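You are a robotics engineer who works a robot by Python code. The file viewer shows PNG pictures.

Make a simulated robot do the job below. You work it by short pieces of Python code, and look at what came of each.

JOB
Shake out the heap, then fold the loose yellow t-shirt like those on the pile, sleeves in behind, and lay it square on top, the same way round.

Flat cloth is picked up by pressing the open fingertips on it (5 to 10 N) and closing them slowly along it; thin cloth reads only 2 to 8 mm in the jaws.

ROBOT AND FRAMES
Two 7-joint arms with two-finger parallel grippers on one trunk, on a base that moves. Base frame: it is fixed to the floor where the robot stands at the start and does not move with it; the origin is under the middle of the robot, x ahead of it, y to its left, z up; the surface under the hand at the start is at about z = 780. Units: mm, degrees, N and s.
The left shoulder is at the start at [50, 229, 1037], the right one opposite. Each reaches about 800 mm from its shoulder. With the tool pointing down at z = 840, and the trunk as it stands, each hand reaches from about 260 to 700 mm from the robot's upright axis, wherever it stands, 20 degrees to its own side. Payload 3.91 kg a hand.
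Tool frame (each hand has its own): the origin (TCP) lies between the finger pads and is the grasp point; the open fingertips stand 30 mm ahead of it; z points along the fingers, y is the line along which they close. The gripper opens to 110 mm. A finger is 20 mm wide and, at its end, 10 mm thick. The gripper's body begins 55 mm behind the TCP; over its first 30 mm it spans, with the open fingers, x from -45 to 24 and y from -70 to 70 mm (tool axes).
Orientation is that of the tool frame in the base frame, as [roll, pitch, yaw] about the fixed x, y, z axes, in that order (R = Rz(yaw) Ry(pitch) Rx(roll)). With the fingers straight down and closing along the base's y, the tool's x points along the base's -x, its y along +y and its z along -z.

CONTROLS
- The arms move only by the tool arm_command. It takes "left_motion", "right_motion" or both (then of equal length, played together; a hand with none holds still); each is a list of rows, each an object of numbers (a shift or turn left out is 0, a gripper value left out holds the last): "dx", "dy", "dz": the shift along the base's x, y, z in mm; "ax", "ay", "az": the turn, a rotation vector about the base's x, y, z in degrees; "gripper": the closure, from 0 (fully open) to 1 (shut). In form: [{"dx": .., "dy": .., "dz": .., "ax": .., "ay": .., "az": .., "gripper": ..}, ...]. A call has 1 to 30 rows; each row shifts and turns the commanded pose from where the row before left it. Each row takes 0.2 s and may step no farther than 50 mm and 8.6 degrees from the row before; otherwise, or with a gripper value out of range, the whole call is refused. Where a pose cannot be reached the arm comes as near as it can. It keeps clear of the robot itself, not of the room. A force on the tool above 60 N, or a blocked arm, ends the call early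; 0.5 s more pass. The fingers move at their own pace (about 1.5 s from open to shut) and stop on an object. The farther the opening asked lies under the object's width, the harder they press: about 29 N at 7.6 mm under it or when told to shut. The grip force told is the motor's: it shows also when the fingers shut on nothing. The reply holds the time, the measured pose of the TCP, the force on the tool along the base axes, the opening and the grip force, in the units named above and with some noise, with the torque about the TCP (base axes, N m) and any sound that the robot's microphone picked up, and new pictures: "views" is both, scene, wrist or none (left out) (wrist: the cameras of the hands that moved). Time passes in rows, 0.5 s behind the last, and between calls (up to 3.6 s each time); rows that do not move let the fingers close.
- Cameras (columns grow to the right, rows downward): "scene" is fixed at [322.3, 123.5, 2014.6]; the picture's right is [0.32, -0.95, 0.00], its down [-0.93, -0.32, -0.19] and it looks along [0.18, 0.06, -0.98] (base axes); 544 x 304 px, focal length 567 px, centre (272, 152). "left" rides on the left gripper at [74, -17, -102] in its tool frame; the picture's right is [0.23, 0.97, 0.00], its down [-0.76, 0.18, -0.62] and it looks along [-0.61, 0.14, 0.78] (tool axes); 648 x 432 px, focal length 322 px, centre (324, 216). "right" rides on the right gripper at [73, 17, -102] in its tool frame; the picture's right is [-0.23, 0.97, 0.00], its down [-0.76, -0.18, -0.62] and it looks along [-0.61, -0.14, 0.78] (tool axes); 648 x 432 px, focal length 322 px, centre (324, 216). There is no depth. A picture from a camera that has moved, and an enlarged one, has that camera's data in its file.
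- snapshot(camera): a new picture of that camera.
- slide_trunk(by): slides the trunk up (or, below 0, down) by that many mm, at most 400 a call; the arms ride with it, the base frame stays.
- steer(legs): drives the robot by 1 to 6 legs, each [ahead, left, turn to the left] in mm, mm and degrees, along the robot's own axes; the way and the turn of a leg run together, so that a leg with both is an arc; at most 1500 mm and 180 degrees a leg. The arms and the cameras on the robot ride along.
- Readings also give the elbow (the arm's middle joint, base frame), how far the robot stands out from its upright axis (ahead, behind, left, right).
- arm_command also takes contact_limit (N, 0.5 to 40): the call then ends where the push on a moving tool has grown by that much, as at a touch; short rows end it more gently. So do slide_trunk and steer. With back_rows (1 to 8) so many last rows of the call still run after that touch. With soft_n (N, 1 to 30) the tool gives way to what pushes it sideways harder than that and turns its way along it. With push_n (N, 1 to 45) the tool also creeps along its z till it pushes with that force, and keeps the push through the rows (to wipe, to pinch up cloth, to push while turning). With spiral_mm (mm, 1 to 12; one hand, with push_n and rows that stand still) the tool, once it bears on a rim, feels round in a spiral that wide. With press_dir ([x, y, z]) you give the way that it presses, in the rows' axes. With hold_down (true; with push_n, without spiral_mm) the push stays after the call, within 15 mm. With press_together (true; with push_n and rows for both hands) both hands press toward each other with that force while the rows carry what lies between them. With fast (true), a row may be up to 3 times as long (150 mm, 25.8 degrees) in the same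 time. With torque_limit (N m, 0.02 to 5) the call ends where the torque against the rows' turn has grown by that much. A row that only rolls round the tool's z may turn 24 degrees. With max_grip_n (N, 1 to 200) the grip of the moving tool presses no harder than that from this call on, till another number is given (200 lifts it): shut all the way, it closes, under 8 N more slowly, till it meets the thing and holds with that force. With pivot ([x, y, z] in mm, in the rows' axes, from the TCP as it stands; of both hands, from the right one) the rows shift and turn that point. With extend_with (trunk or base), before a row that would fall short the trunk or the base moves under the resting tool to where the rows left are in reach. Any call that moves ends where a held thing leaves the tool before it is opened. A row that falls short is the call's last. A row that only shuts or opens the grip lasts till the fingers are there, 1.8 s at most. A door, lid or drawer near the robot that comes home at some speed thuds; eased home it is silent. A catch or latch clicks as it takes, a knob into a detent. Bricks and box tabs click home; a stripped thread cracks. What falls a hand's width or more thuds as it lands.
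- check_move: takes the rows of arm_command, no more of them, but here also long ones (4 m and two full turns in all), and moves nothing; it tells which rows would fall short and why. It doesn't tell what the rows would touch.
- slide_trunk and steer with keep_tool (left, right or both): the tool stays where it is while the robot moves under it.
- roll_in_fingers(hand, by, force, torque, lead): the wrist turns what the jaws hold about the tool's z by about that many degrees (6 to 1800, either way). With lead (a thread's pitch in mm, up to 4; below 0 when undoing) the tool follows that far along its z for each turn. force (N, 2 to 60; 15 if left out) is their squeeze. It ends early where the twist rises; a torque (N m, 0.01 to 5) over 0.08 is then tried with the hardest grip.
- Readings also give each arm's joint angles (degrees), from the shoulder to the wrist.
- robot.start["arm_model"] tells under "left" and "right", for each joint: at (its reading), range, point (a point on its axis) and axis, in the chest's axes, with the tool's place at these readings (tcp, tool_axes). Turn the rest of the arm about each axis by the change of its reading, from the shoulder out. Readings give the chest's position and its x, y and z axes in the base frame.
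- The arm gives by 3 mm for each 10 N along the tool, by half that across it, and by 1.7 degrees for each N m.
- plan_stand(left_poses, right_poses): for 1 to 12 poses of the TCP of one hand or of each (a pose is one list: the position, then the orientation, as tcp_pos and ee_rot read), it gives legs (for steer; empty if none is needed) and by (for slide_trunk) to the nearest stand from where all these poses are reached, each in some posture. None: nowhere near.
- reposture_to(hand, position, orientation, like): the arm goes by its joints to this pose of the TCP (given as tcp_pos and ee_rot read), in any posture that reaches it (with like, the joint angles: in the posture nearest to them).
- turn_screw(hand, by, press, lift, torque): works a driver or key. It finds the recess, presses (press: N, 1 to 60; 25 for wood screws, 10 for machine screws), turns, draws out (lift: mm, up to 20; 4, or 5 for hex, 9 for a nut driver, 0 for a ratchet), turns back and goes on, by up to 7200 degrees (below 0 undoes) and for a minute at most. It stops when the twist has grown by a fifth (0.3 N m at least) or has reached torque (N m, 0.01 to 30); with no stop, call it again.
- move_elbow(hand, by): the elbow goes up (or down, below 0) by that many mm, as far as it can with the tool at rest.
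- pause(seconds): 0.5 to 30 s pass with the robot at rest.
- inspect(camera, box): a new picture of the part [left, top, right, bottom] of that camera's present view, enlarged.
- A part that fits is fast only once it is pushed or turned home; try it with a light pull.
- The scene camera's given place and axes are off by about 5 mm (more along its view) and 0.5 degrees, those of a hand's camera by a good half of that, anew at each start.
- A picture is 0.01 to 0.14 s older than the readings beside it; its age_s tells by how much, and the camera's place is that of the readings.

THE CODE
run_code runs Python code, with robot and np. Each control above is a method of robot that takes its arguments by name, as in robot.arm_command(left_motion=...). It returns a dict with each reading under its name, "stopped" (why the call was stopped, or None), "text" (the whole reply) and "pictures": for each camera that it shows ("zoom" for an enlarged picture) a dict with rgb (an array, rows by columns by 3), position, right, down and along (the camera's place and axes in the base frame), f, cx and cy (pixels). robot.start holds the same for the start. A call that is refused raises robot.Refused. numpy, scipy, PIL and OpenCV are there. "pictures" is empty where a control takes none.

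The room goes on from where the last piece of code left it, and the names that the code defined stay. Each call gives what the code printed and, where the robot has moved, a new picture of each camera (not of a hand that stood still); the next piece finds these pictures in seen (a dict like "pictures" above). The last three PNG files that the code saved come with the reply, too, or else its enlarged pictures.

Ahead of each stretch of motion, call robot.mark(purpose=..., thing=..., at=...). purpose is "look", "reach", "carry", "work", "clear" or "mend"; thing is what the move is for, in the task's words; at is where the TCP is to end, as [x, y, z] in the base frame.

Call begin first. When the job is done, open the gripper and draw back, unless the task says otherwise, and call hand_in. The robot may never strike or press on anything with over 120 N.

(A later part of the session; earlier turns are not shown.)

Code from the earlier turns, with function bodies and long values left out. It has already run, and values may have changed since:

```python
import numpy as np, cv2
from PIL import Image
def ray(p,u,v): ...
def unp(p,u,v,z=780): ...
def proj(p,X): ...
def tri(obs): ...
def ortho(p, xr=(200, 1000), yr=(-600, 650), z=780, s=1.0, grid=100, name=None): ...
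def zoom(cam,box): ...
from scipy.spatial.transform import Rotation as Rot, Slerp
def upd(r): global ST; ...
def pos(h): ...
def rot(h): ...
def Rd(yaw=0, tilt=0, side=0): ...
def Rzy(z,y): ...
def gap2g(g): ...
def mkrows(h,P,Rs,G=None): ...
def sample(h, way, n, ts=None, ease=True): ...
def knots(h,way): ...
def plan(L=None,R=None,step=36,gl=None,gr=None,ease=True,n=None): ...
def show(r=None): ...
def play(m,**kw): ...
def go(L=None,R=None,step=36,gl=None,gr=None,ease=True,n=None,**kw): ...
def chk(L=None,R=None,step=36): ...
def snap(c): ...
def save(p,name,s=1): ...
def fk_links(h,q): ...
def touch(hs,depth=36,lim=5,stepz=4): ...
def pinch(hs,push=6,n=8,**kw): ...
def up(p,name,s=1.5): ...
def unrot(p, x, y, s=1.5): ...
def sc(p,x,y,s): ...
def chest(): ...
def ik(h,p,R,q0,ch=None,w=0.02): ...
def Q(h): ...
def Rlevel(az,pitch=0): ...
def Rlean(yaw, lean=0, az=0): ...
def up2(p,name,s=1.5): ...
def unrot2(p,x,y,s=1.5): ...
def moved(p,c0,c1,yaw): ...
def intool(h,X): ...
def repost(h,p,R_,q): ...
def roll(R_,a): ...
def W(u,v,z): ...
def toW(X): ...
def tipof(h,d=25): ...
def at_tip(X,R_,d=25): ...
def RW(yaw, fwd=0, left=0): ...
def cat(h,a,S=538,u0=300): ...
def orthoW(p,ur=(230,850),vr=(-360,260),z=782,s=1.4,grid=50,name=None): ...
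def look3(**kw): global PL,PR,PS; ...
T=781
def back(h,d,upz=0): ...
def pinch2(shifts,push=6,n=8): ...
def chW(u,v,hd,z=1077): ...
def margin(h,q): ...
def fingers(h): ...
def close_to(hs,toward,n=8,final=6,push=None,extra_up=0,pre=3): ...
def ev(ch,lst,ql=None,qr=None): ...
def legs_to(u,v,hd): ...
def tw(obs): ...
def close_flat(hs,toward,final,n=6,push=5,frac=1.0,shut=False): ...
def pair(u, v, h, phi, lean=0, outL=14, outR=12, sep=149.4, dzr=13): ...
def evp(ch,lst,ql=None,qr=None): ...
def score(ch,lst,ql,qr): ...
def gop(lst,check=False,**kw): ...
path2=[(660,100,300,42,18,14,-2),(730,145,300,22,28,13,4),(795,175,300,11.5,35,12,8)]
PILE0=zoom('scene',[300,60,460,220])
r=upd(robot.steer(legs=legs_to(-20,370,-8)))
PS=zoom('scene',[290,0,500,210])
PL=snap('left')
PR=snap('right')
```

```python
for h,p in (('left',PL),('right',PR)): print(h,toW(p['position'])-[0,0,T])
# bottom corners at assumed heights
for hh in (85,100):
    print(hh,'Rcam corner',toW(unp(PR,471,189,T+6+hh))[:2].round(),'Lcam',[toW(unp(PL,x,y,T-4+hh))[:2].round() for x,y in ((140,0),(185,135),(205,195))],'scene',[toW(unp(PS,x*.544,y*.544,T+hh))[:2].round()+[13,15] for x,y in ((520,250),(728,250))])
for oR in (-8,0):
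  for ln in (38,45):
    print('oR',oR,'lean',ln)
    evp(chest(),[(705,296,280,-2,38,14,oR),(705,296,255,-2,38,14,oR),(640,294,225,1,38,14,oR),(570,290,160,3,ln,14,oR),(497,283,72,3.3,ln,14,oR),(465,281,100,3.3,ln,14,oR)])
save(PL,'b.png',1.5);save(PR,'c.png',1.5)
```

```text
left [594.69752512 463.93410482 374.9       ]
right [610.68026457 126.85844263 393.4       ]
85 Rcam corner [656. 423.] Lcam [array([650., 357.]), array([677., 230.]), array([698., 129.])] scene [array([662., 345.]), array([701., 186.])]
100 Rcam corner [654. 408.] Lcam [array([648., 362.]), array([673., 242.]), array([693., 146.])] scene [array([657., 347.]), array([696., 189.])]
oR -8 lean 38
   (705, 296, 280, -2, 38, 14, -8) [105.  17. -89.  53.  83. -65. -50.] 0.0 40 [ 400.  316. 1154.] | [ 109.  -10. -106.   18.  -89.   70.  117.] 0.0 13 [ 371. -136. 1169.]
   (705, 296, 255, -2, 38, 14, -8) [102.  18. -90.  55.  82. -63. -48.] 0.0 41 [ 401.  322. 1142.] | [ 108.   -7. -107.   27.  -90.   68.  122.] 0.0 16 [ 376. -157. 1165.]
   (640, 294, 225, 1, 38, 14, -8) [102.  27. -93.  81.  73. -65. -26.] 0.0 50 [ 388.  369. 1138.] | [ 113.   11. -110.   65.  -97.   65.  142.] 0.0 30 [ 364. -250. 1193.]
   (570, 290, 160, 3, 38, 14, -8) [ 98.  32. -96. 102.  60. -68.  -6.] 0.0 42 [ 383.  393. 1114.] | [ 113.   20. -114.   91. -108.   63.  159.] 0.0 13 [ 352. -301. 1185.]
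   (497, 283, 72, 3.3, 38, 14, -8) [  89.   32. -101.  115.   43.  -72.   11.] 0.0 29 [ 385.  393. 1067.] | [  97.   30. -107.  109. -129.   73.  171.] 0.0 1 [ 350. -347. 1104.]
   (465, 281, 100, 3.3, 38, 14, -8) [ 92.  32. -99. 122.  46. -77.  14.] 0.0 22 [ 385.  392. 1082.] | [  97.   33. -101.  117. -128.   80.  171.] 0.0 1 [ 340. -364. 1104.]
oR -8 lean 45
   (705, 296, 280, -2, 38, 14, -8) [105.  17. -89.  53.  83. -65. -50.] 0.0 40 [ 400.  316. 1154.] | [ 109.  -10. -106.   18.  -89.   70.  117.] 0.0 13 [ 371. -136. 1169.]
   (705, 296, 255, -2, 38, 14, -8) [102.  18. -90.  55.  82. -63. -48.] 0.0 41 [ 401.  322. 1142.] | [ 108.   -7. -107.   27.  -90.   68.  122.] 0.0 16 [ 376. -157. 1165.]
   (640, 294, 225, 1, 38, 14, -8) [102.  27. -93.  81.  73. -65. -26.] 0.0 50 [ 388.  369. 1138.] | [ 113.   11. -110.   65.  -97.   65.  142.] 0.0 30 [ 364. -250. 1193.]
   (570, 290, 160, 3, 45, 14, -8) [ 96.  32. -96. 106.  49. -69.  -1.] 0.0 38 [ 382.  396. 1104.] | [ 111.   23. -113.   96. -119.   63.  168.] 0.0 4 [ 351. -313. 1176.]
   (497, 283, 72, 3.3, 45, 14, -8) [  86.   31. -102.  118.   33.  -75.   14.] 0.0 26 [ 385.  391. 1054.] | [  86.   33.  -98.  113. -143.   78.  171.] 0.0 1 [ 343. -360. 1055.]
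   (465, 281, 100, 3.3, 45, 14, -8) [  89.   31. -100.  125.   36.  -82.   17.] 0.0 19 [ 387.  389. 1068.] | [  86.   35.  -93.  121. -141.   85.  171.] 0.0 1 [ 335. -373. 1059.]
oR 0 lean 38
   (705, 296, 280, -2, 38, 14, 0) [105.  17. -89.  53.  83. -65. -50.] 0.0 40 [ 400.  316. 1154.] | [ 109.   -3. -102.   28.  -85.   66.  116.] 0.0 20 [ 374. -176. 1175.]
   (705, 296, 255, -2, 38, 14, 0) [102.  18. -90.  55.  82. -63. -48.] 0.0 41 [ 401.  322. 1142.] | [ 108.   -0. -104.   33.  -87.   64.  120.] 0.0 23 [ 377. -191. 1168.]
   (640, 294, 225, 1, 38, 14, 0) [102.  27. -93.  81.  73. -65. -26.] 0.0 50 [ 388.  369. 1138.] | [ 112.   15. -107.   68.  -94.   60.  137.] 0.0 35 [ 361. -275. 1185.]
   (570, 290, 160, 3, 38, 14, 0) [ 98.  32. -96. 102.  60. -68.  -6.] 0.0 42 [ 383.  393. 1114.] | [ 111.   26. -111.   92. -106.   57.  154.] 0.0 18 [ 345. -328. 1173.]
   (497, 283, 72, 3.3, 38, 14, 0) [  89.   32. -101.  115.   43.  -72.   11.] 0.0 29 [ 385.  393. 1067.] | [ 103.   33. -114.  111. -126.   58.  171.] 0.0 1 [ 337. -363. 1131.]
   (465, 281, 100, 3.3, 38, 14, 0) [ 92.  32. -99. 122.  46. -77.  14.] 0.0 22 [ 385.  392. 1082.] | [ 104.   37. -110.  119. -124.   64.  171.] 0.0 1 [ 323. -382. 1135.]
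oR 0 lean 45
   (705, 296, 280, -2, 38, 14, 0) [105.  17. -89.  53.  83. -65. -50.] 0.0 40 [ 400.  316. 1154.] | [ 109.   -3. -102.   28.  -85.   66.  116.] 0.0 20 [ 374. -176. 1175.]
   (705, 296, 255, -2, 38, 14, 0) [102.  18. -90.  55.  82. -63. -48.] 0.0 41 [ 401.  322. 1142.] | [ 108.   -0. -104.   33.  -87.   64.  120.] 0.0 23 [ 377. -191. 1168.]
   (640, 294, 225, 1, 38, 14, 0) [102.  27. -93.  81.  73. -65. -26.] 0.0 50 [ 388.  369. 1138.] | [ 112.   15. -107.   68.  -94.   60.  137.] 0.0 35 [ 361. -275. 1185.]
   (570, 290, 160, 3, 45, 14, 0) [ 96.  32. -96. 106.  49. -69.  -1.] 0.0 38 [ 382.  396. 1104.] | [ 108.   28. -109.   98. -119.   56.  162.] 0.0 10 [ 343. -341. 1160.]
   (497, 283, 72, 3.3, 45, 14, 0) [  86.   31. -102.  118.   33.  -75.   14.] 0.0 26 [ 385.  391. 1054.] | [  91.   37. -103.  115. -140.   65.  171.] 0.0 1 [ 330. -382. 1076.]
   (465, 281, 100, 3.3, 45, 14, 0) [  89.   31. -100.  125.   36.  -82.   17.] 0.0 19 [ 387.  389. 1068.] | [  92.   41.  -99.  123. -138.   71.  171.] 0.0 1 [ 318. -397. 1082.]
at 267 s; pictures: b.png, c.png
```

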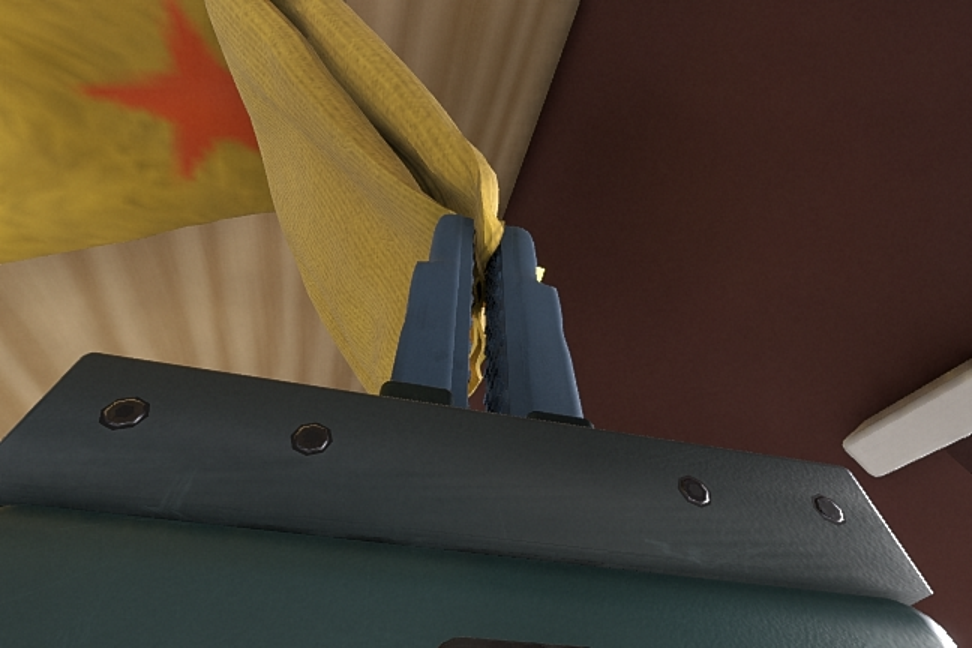

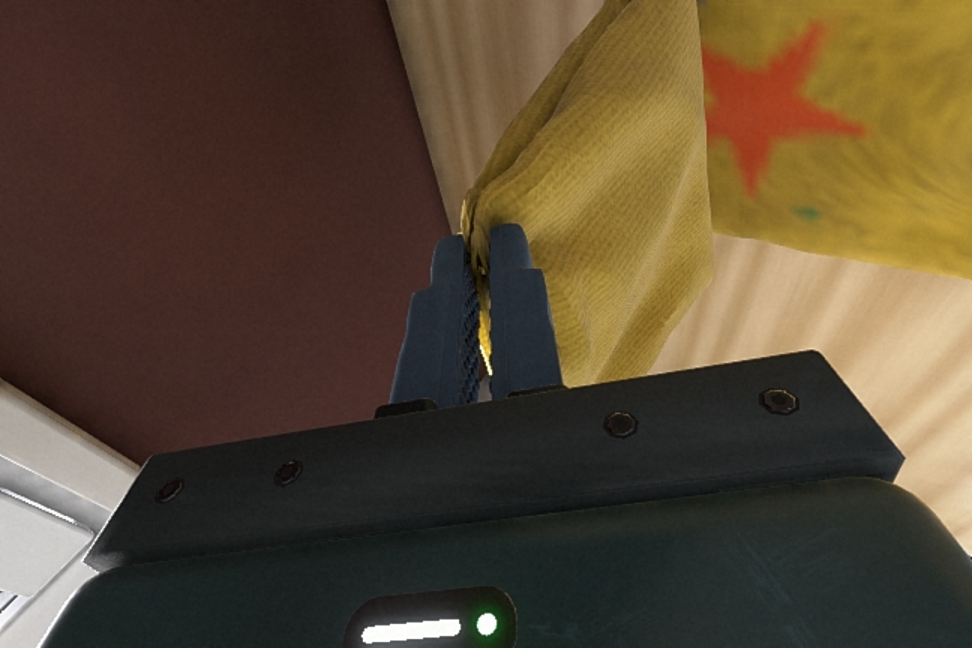

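```python
p3=[(700,296,280,0,37,13,0),(709,296,258,-3,38,14,-6)]
gop(p3,check=True)
robot.mark(purpose='carry',thing='folded yellow t-shirt',at=[float(x) for x in pair(*p3[-1])[0][0]])
gop(p3,step=14,gl=1.0,gr=1.0);show()
PS=zoom('scene',[290,10,500,210]);save(PS,'a.png',1000/PS['rgb'].shape[1])
PL=snap('left');PR=snap('right')
orthoW(PL,ur=(400,800),vr=(100,480),z=T+50,s=2.4,name='b.png');orthoW(PR,ur=(400,800),vr=(100,480),z=T+62,s=2.4,name='c.png')
```

```text
every row is in reach
| left joints allow a turn about the tool's z of: [120.0, -220.0] right joints allow a turn about the tool's z of: [50.0, -290.0]
L p[757.5, 103.7, 1053.9] r[141.1, 11.0, 83.3] F[0.3, -0.1, -0.5] gap 6.3 gf 17.7 el[402.9, 318.0, 1140.9] q[102.0, 17.1, -88.6, 53.0, 82.2, -63.0, -51.1]
R p[762.8, -48.7, 1068.0] r[-141.9, -4.6, -91.7] F[-0.3, 0.4, -0.6] gap 6.3 gf 16.2 el[375.1, -152.9, 1164.1] q[107.5, -7.4, -106.2, 23.7, -88.9, 67.4, 120.4]
t 268.6 stop None chest [41.9, 34.8, 1077.4] out [750.0, 300.0, 360.0, 300.0]
at 269 s; pictures: scene, right, left, a.png, b.png, c.png
```

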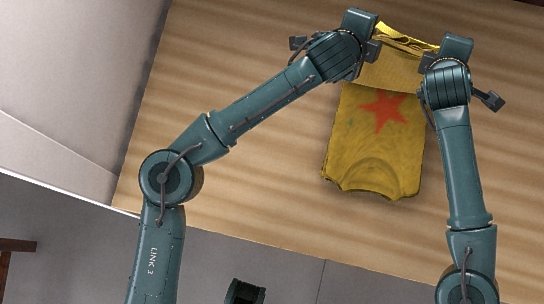

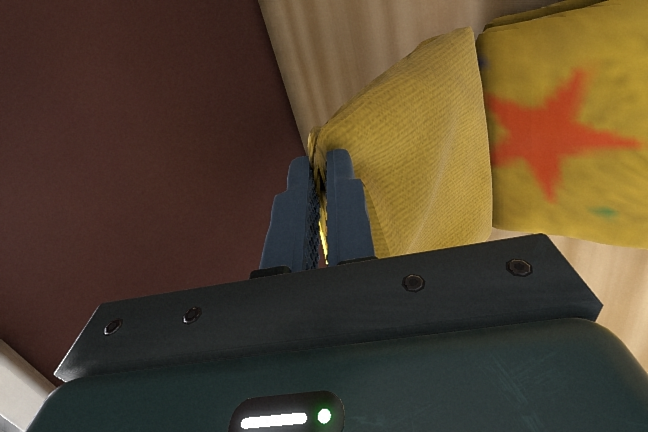

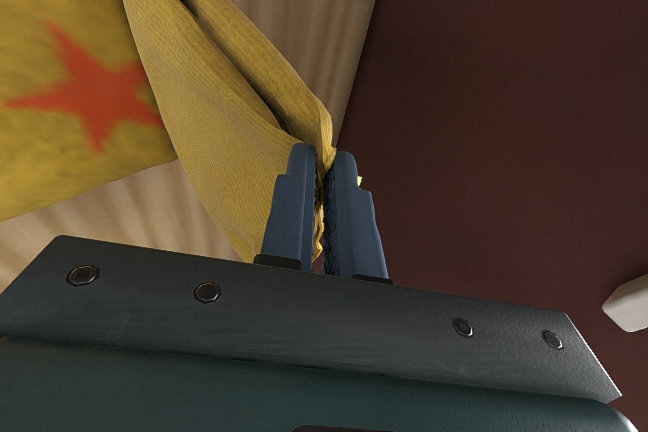

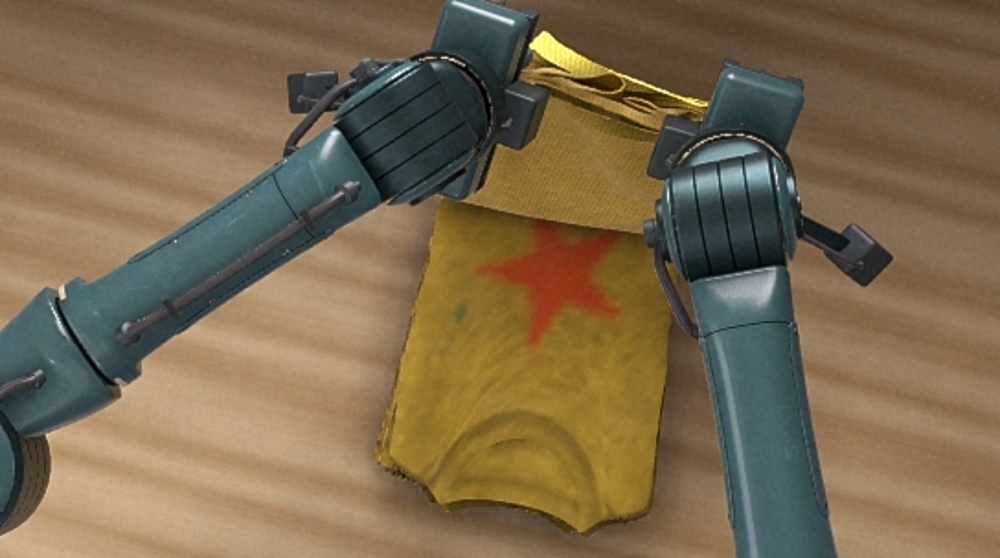

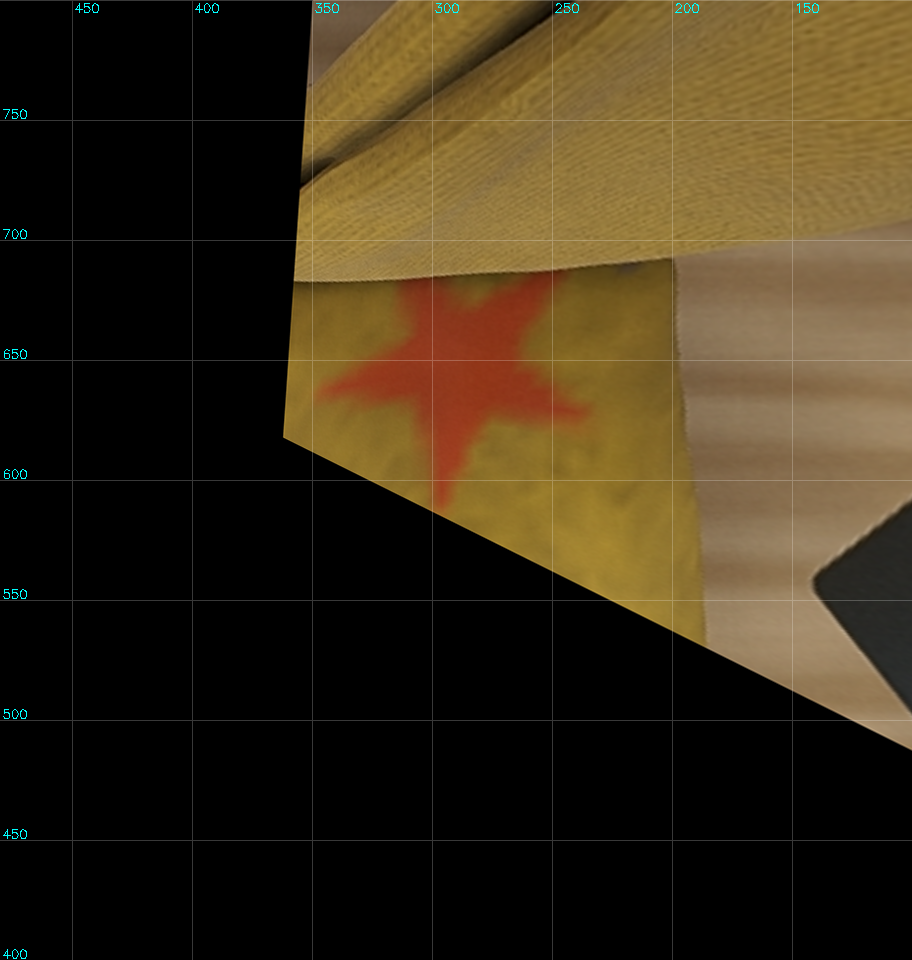

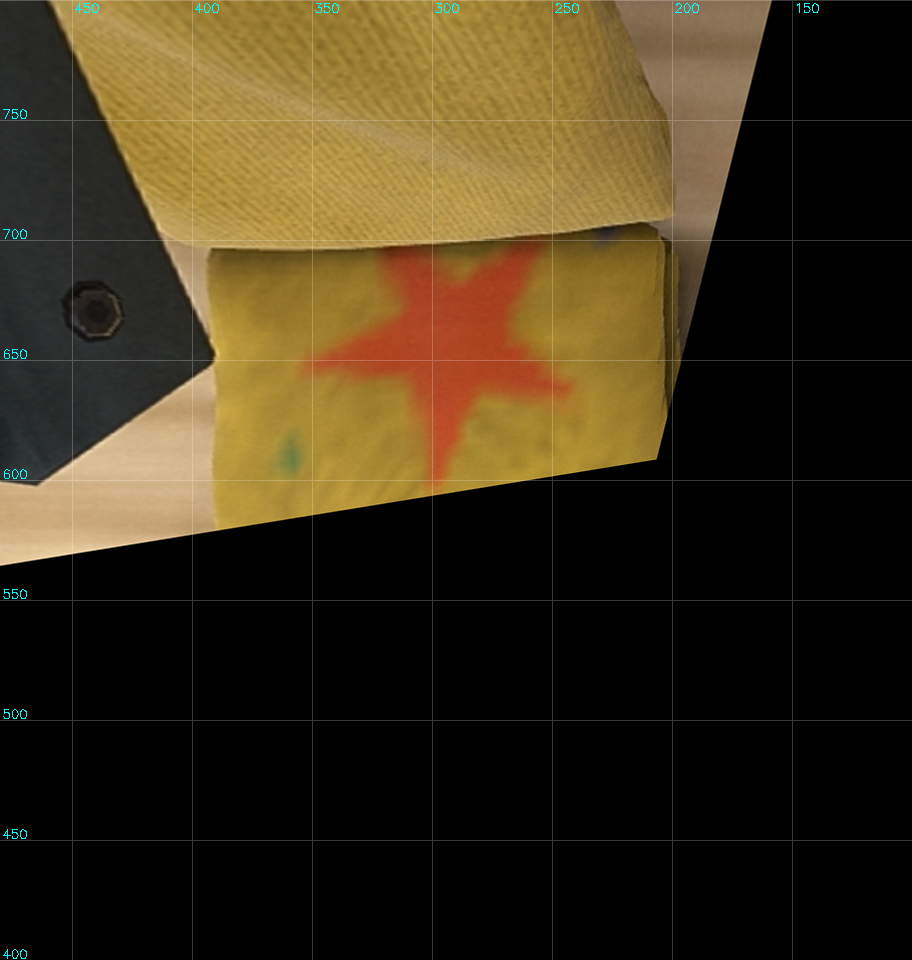

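```python
p4=[(696,295,243,-2,38,14,-6),(645,292,212,0.5,39,14,-6),(585,288.5,162,2.5,41,14,-6),(535,285.5,112,3.3,43,14,-6)]
gop(p4,check=True)
robot.mark(purpose='carry',thing='folded yellow t-shirt',at=[float(x) for x in pair(*p4[-1])[0][0]])
gop(p4,step=16,gl=1.0,gr=1.0);show()
PS=zoom('scene',[290,50,470,210]);save(PS,'a.png',1000/PS['rgb'].shape[1])
PL=snap('left');PR=snap('right')
orthoW(PL,ur=(400,800),vr=(100,480),z=T+62,s=2.4,name='b.png');orthoW(PR,ur=(400,800),vr=(100,480),z=T+74,s=2.4,name='c.png')
```

```text
every row is in reach
| left joints allow a turn about the tool's z of: [210.0, -240.0] right joints allow a turn about the tool's z of: [40.0, -360.0]
L p[574.8, 75.1, 907.5] r[136.4, 10.1, 88.6] F[0.3, -0.2, 0.0] gap 6.3 gf 17.9 el[385.1, 392.0, 1098.1] q[95.3, 31.5, -102.5, 111.3, 45.6, -68.7, 8.0]
R p[596.1, -75.7, 919.8] r[-136.9, -4.4, -85.9] F[0.0, 0.0, -0.3] gap 6.3 gf 16.2 el[349.0, -340.2, 1137.0] q[103.7, 28.1, -110.1, 104.5, -126.7, 65.4, 170.8]
t 272.2 stop None chest [41.9, 34.8, 1077.1] out [590.0, 300.0, 430.0, 420.0]
at 273 s; pictures: scene, right, left, a.png, b.png, c.png
```

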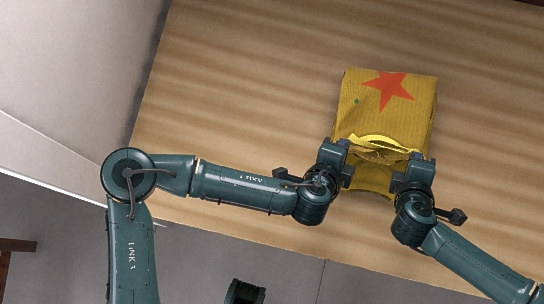

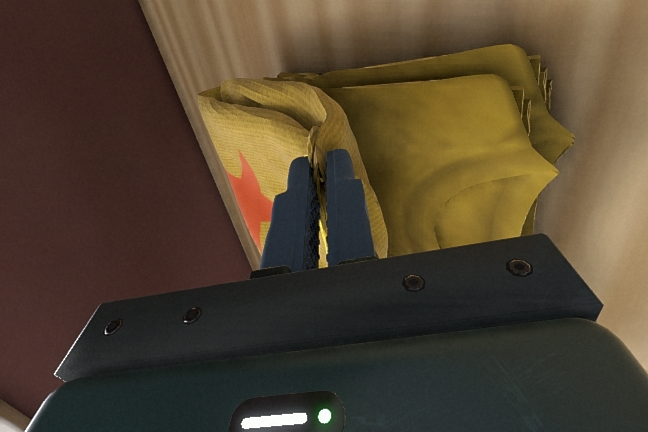

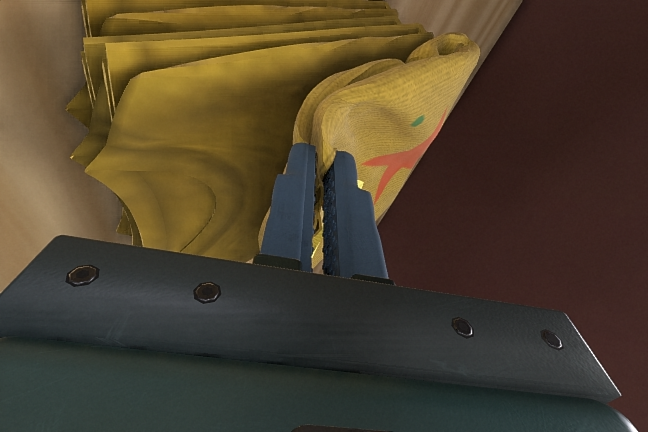

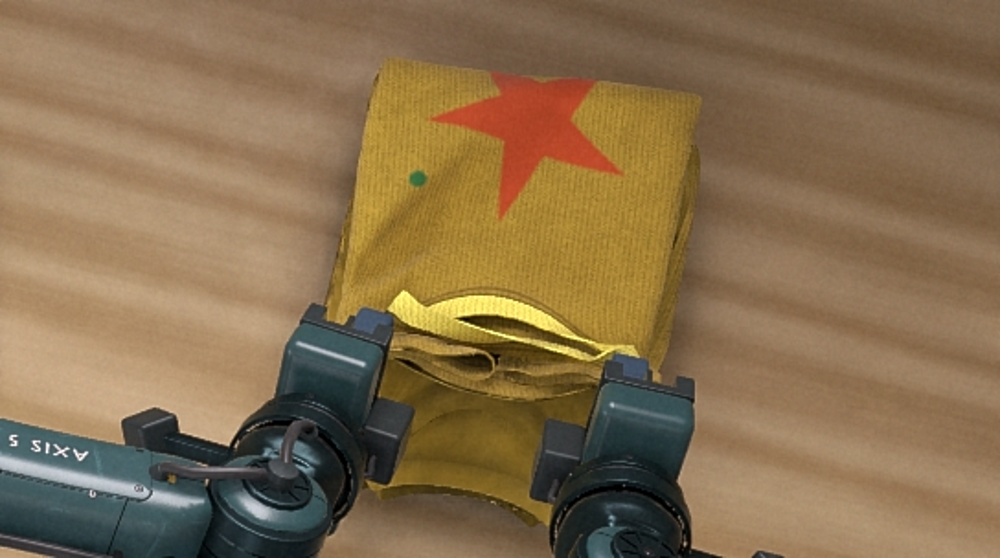

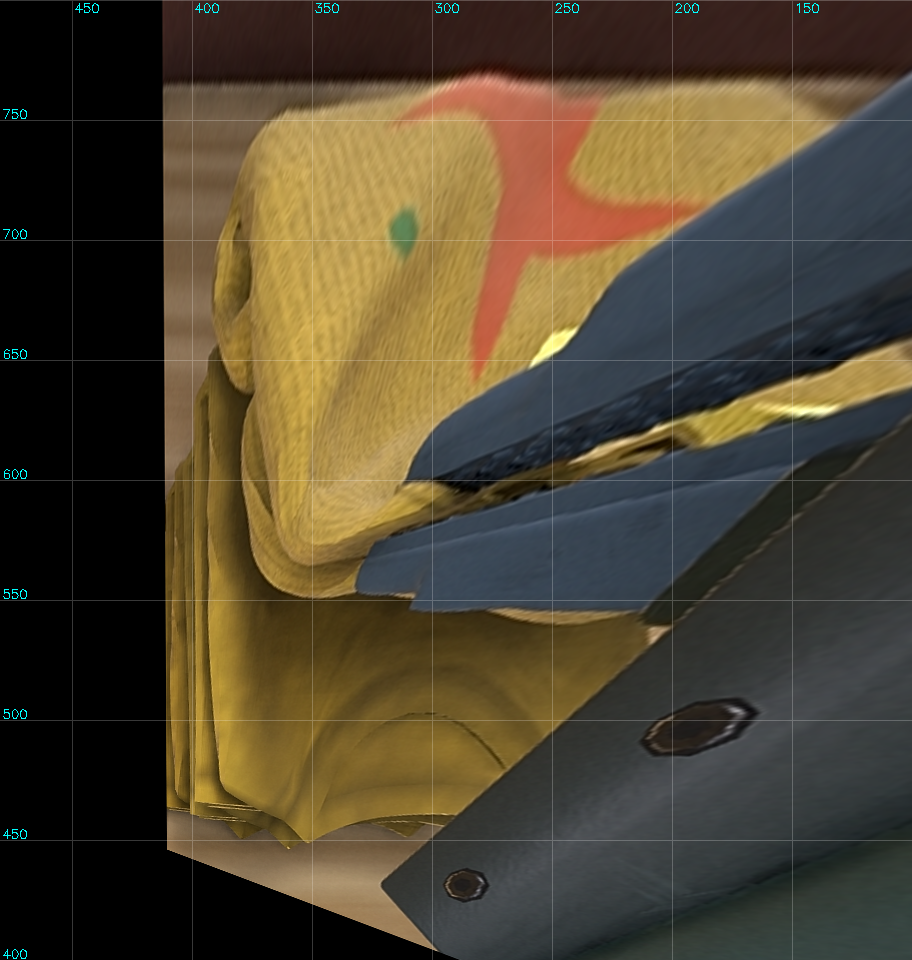

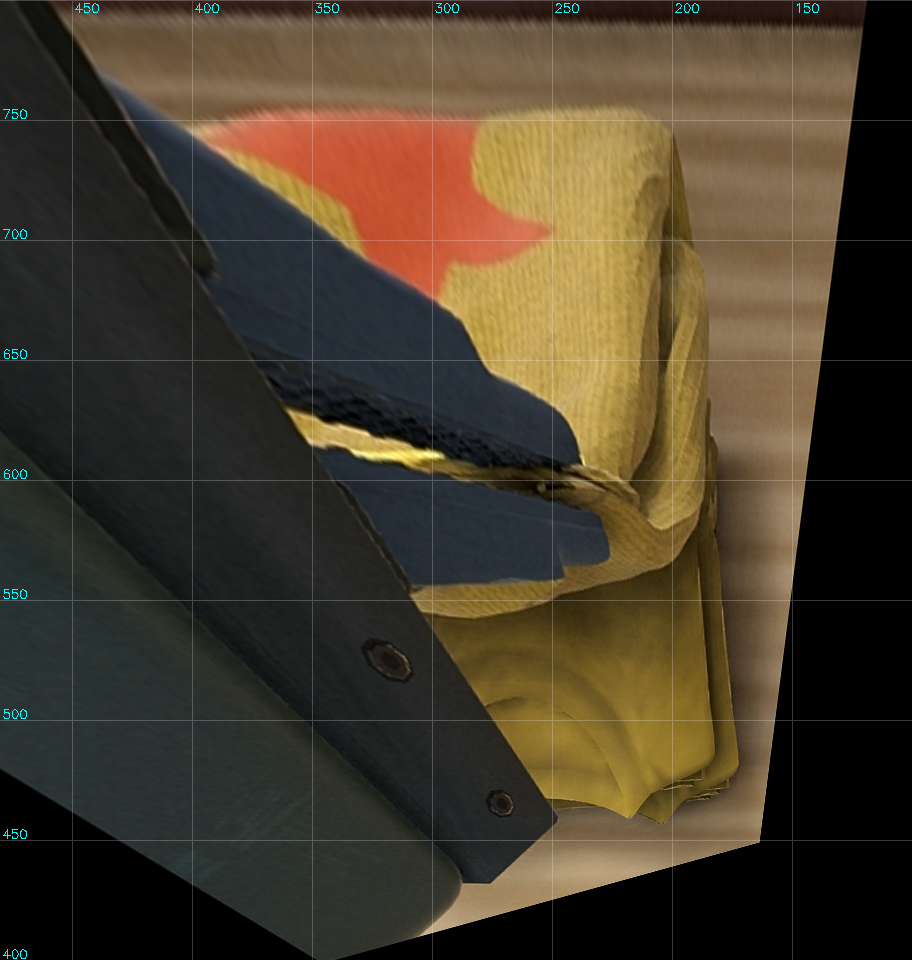

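```python
PILEOUT=np.array([(690,187),(693,250),(688,360),(680,374),(472,370),(458,337),(445,325),(458,280),(447,215),(462,201),(476,173),(590,180),(690,187)],float)
def overlay(p,h,name,s=3,ur=(400,760),vr=(130,440)):
    im=orthoW(p,ur=ur,vr=vr,z=T+h,s=s)
    pts=np.array([[(vr[1]-v)*s,(ur[1]-u)*s] for u,v in PILEOUT],np.int32)
    cv2.polylines(im,[pts],False,(255,0,255),1);Image.fromarray(im).save(name)
overlay(PS,76,'a.png')
print(fingers('left'),fingers('right'))
save(PL,'b.png',1.5);save(PR,'c.png',1.5)
```

```text
[array([531.4, 358.5, 103. ]), array([536. , 358.8, 107.3])] [array([544.4, 210.8, 119.1]), array([539.8, 210.5, 114.8])]
at 273 s; pictures: a.png, b.png, c.png
```

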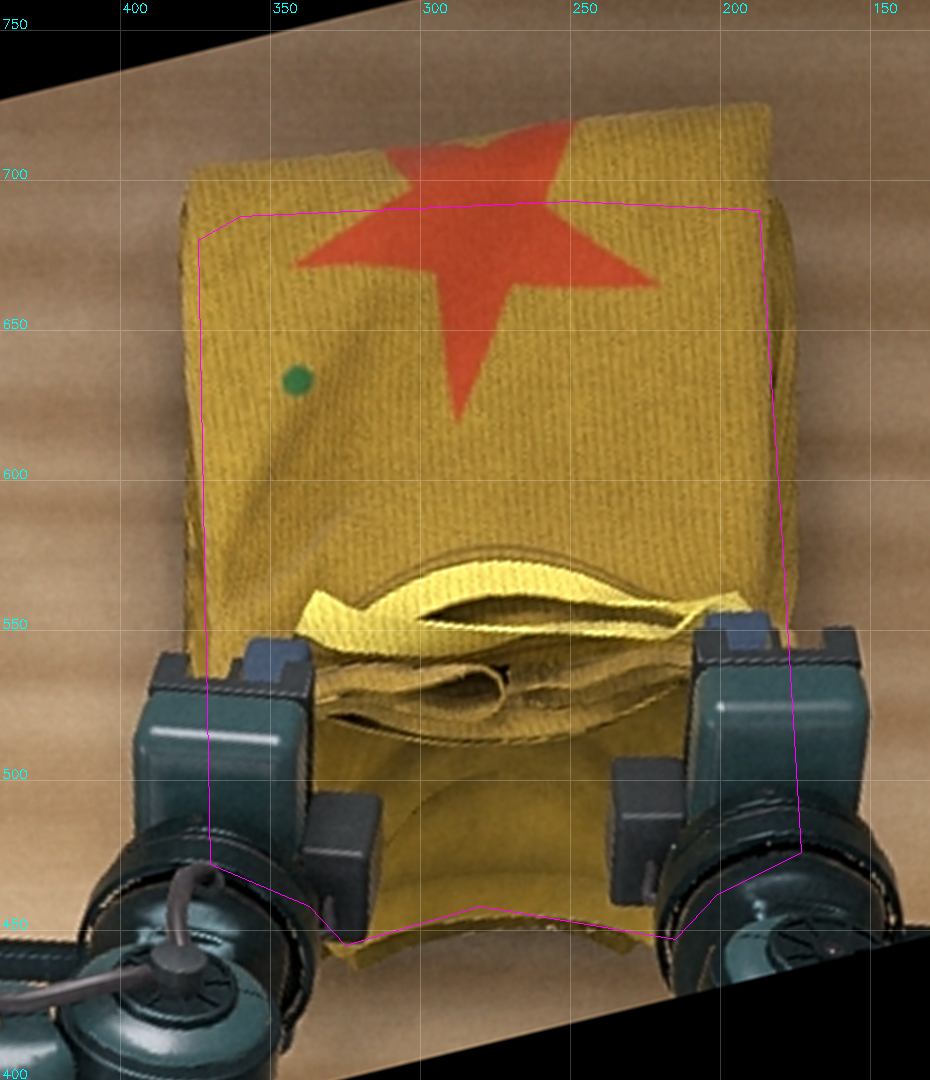

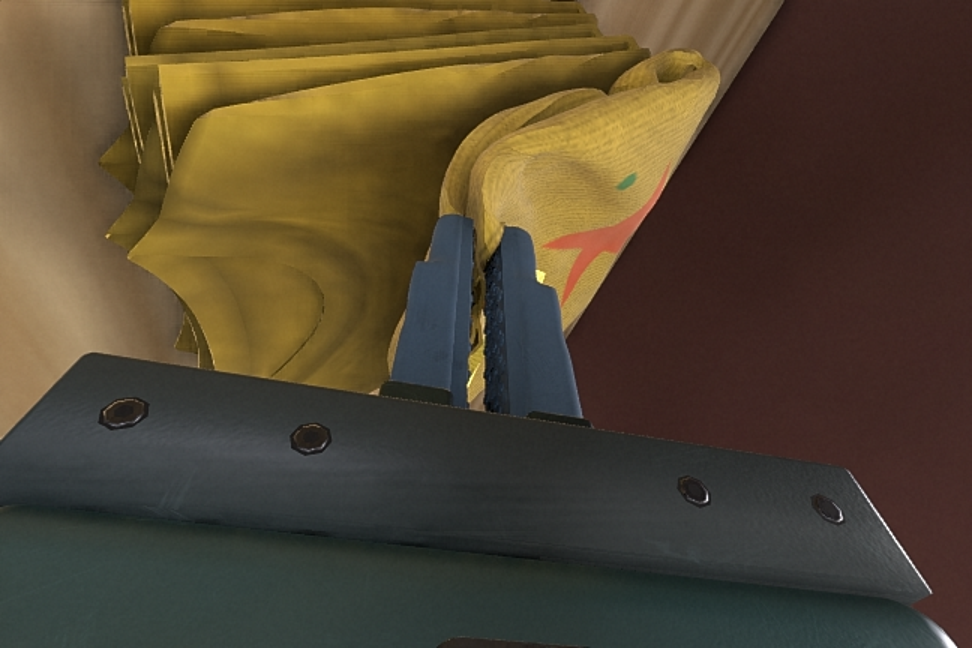

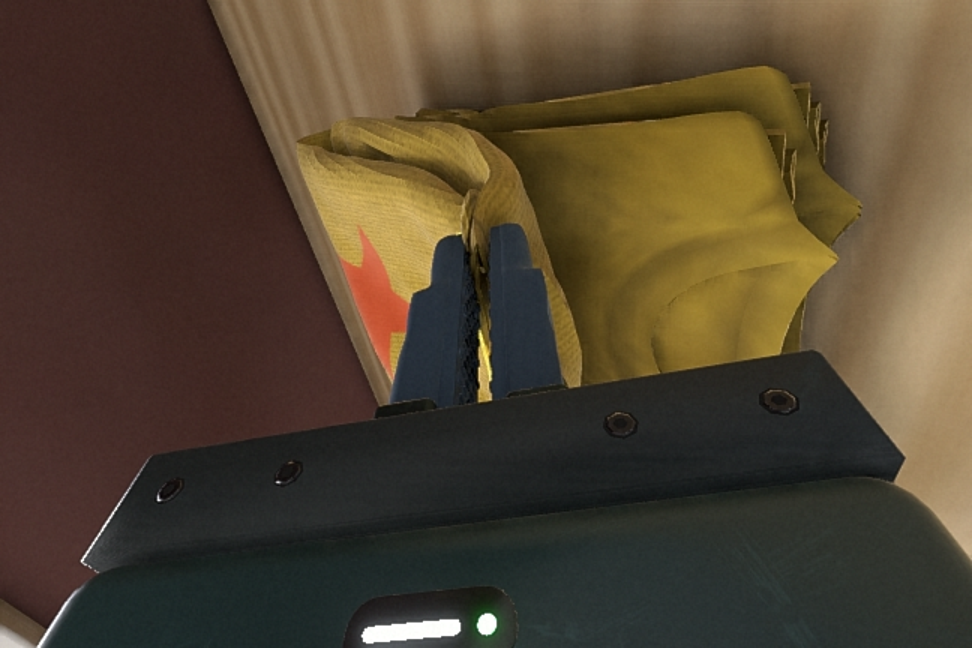

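```python
p5=[(506,283,92,2.4,45,14,-5),(492,281.5,77,1.8,47,14,-4)]
r=gop(p5,check=True)
gop(p5+[(465,281,102,1.8,47,14,-4)],check=True)
if 'every row' in r['text']:
    robot.mark(purpose='carry',thing='folded yellow t-shirt',at=[float(x) for x in pair(*p5[-1])[0][0]])
    gop(p5,step=7,gl=1.0,gr=1.0,contact_limit=6);show()
    PS=zoom('scene',[290,50,470,210]);overlay(PS,72,'a.png')
    PL=snap('left');PR=snap('right');save(PL,'b.png',1.5);save(PR,'c.png',1.5)
    print(fingers('left'),fingers('right'))
```

```text
every row is in reach
every row is in reach
| left joints allow a turn about the tool's z of: [230.0, -230.0] right joints allow a turn about the tool's z of: [30.0, -360.0]
L p[534.5, 68.0, 871.0] r[132.0, 9.4, 86.7] F[0.9, 0.2, 0.6] gap 6.4 gf 17.7 el[388.0, 387.0, 1074.0] q[90.4, 30.5, -106.6, 119.1, 31.6, -73.7, 17.7]
R p[551.7, -84.4, 884.3] r[-132.9, -2.8, -86.1] F[0.6, 0.5, 0.0] gap 6.3 gf 16.0 el[332.8, -374.9, 1052.1] q[84.9, 35.8, -96.8, 116.4, -145.5, 75.9, 172.4]
t 275.7 stop None chest [41.9, 34.9, 1077.8] out [550.0, 300.0, 430.0, 460.0]
[array([492.2, 354.6,  67.8]), array([496.5, 354.8,  72.5])] [array([500.7, 206.5,  85.2]), array([496.4, 206.4,  80.6])]
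at 276 s; pictures: scene, right, left, a.png, b.png, c.png
```

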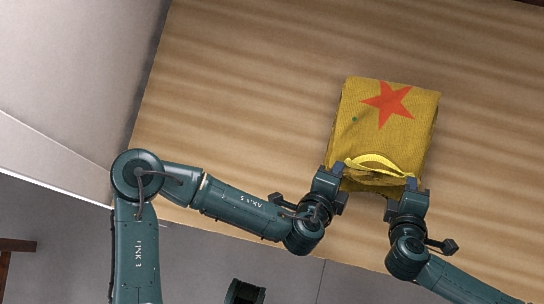

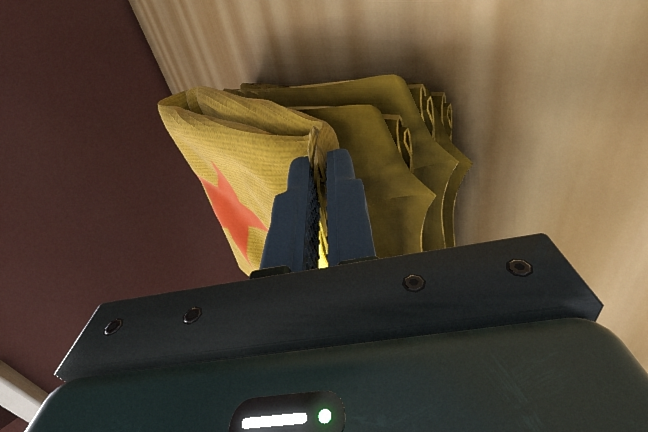

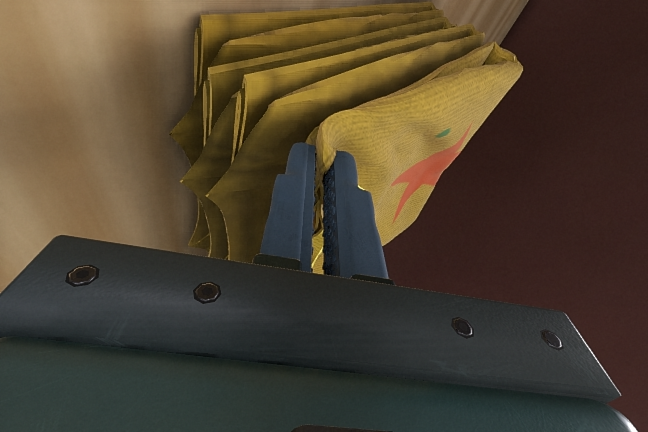

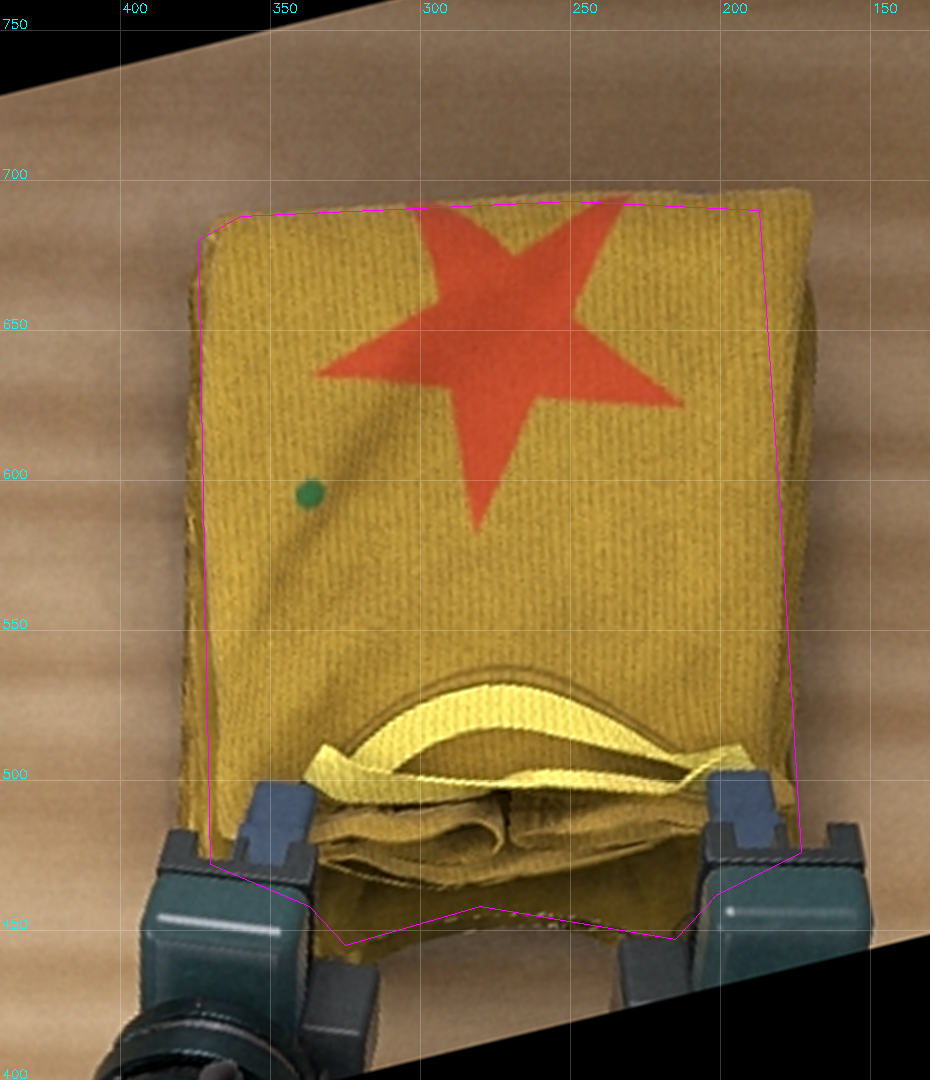

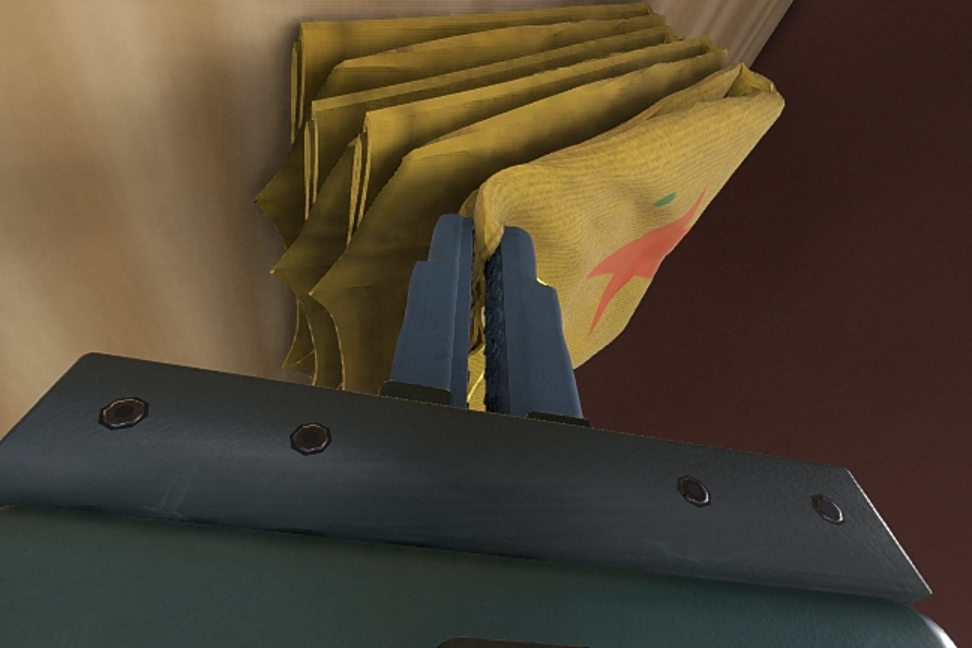

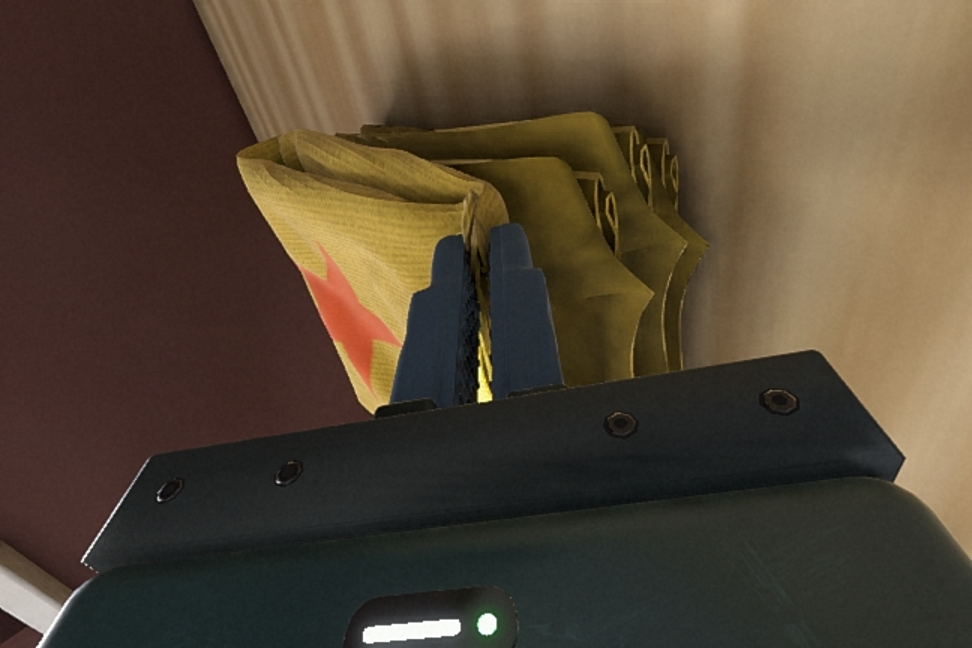

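```python
def campic(pnow,h,p_old,r_old):
    Ro=Rot.from_euler('xyz',r_old,degrees=True);D=Ro*rot(h).inv()
    q=dict(pnow);q['position']=np.array(p_old)+D.apply(np.array(pnow['position'])-pos(h))
    for k in ('right','down','along'): q[k]=D.apply(pnow[k])
    return q
PLo=campic(PL,'left',[574.8,75.1,907.5],[136.4,10.1,88.6]);PRo=campic(PR,'right',[596.1,-75.7,919.8],[-136.9,-4.4,-85.9])
print('L HPS',tw([sc(PLo,128,257,1.5),sc(PL,310,294,1.5)]),'L corner',tw([sc(PLo,197,117,1.5),sc(PL,403,157,1.5)]))
print('R HPS',tw([sc(PRo,838,258,1.5),sc(PR,654,292,1.5)]),'R corner',tw([sc(PRo,757,118,1.5),sc(PR,562,160,1.5)]))
print('star tip',tw([sc(PL,590,335,1.5),sc(PR,404,345,1.5)]))
Z=zoom('scene',[335,135,430,205]);save(Z,'a.png',2)
Z=zoom('left',[240,90,420,290]);save(Z,'b.png',1.5)
Z=zoom('right',[240,90,420,290]);save(Z,'c.png',1.5)
```

```text
L HPS (array([450., 333.,  41.]), [[0.0, -0.0], [-0.0, 0.0]]) L corner (array([475., 379.,  48.]), [[0.0, -2.0], [-0.0, 2.0]])
R HPS (array([463., 233.,  47.]), [[0.0, 0.0], [-0.0, -0.0]]) R corner (array([489., 189.,  55.]), [[-0.0, -1.0], [0.0, 1.0]])
star tip (array([574., 276.,  92.]), [[-3.0, -1.0], [-3.0, 1.0]])
at 280 s; pictures: a.png, b.png, c.png
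```

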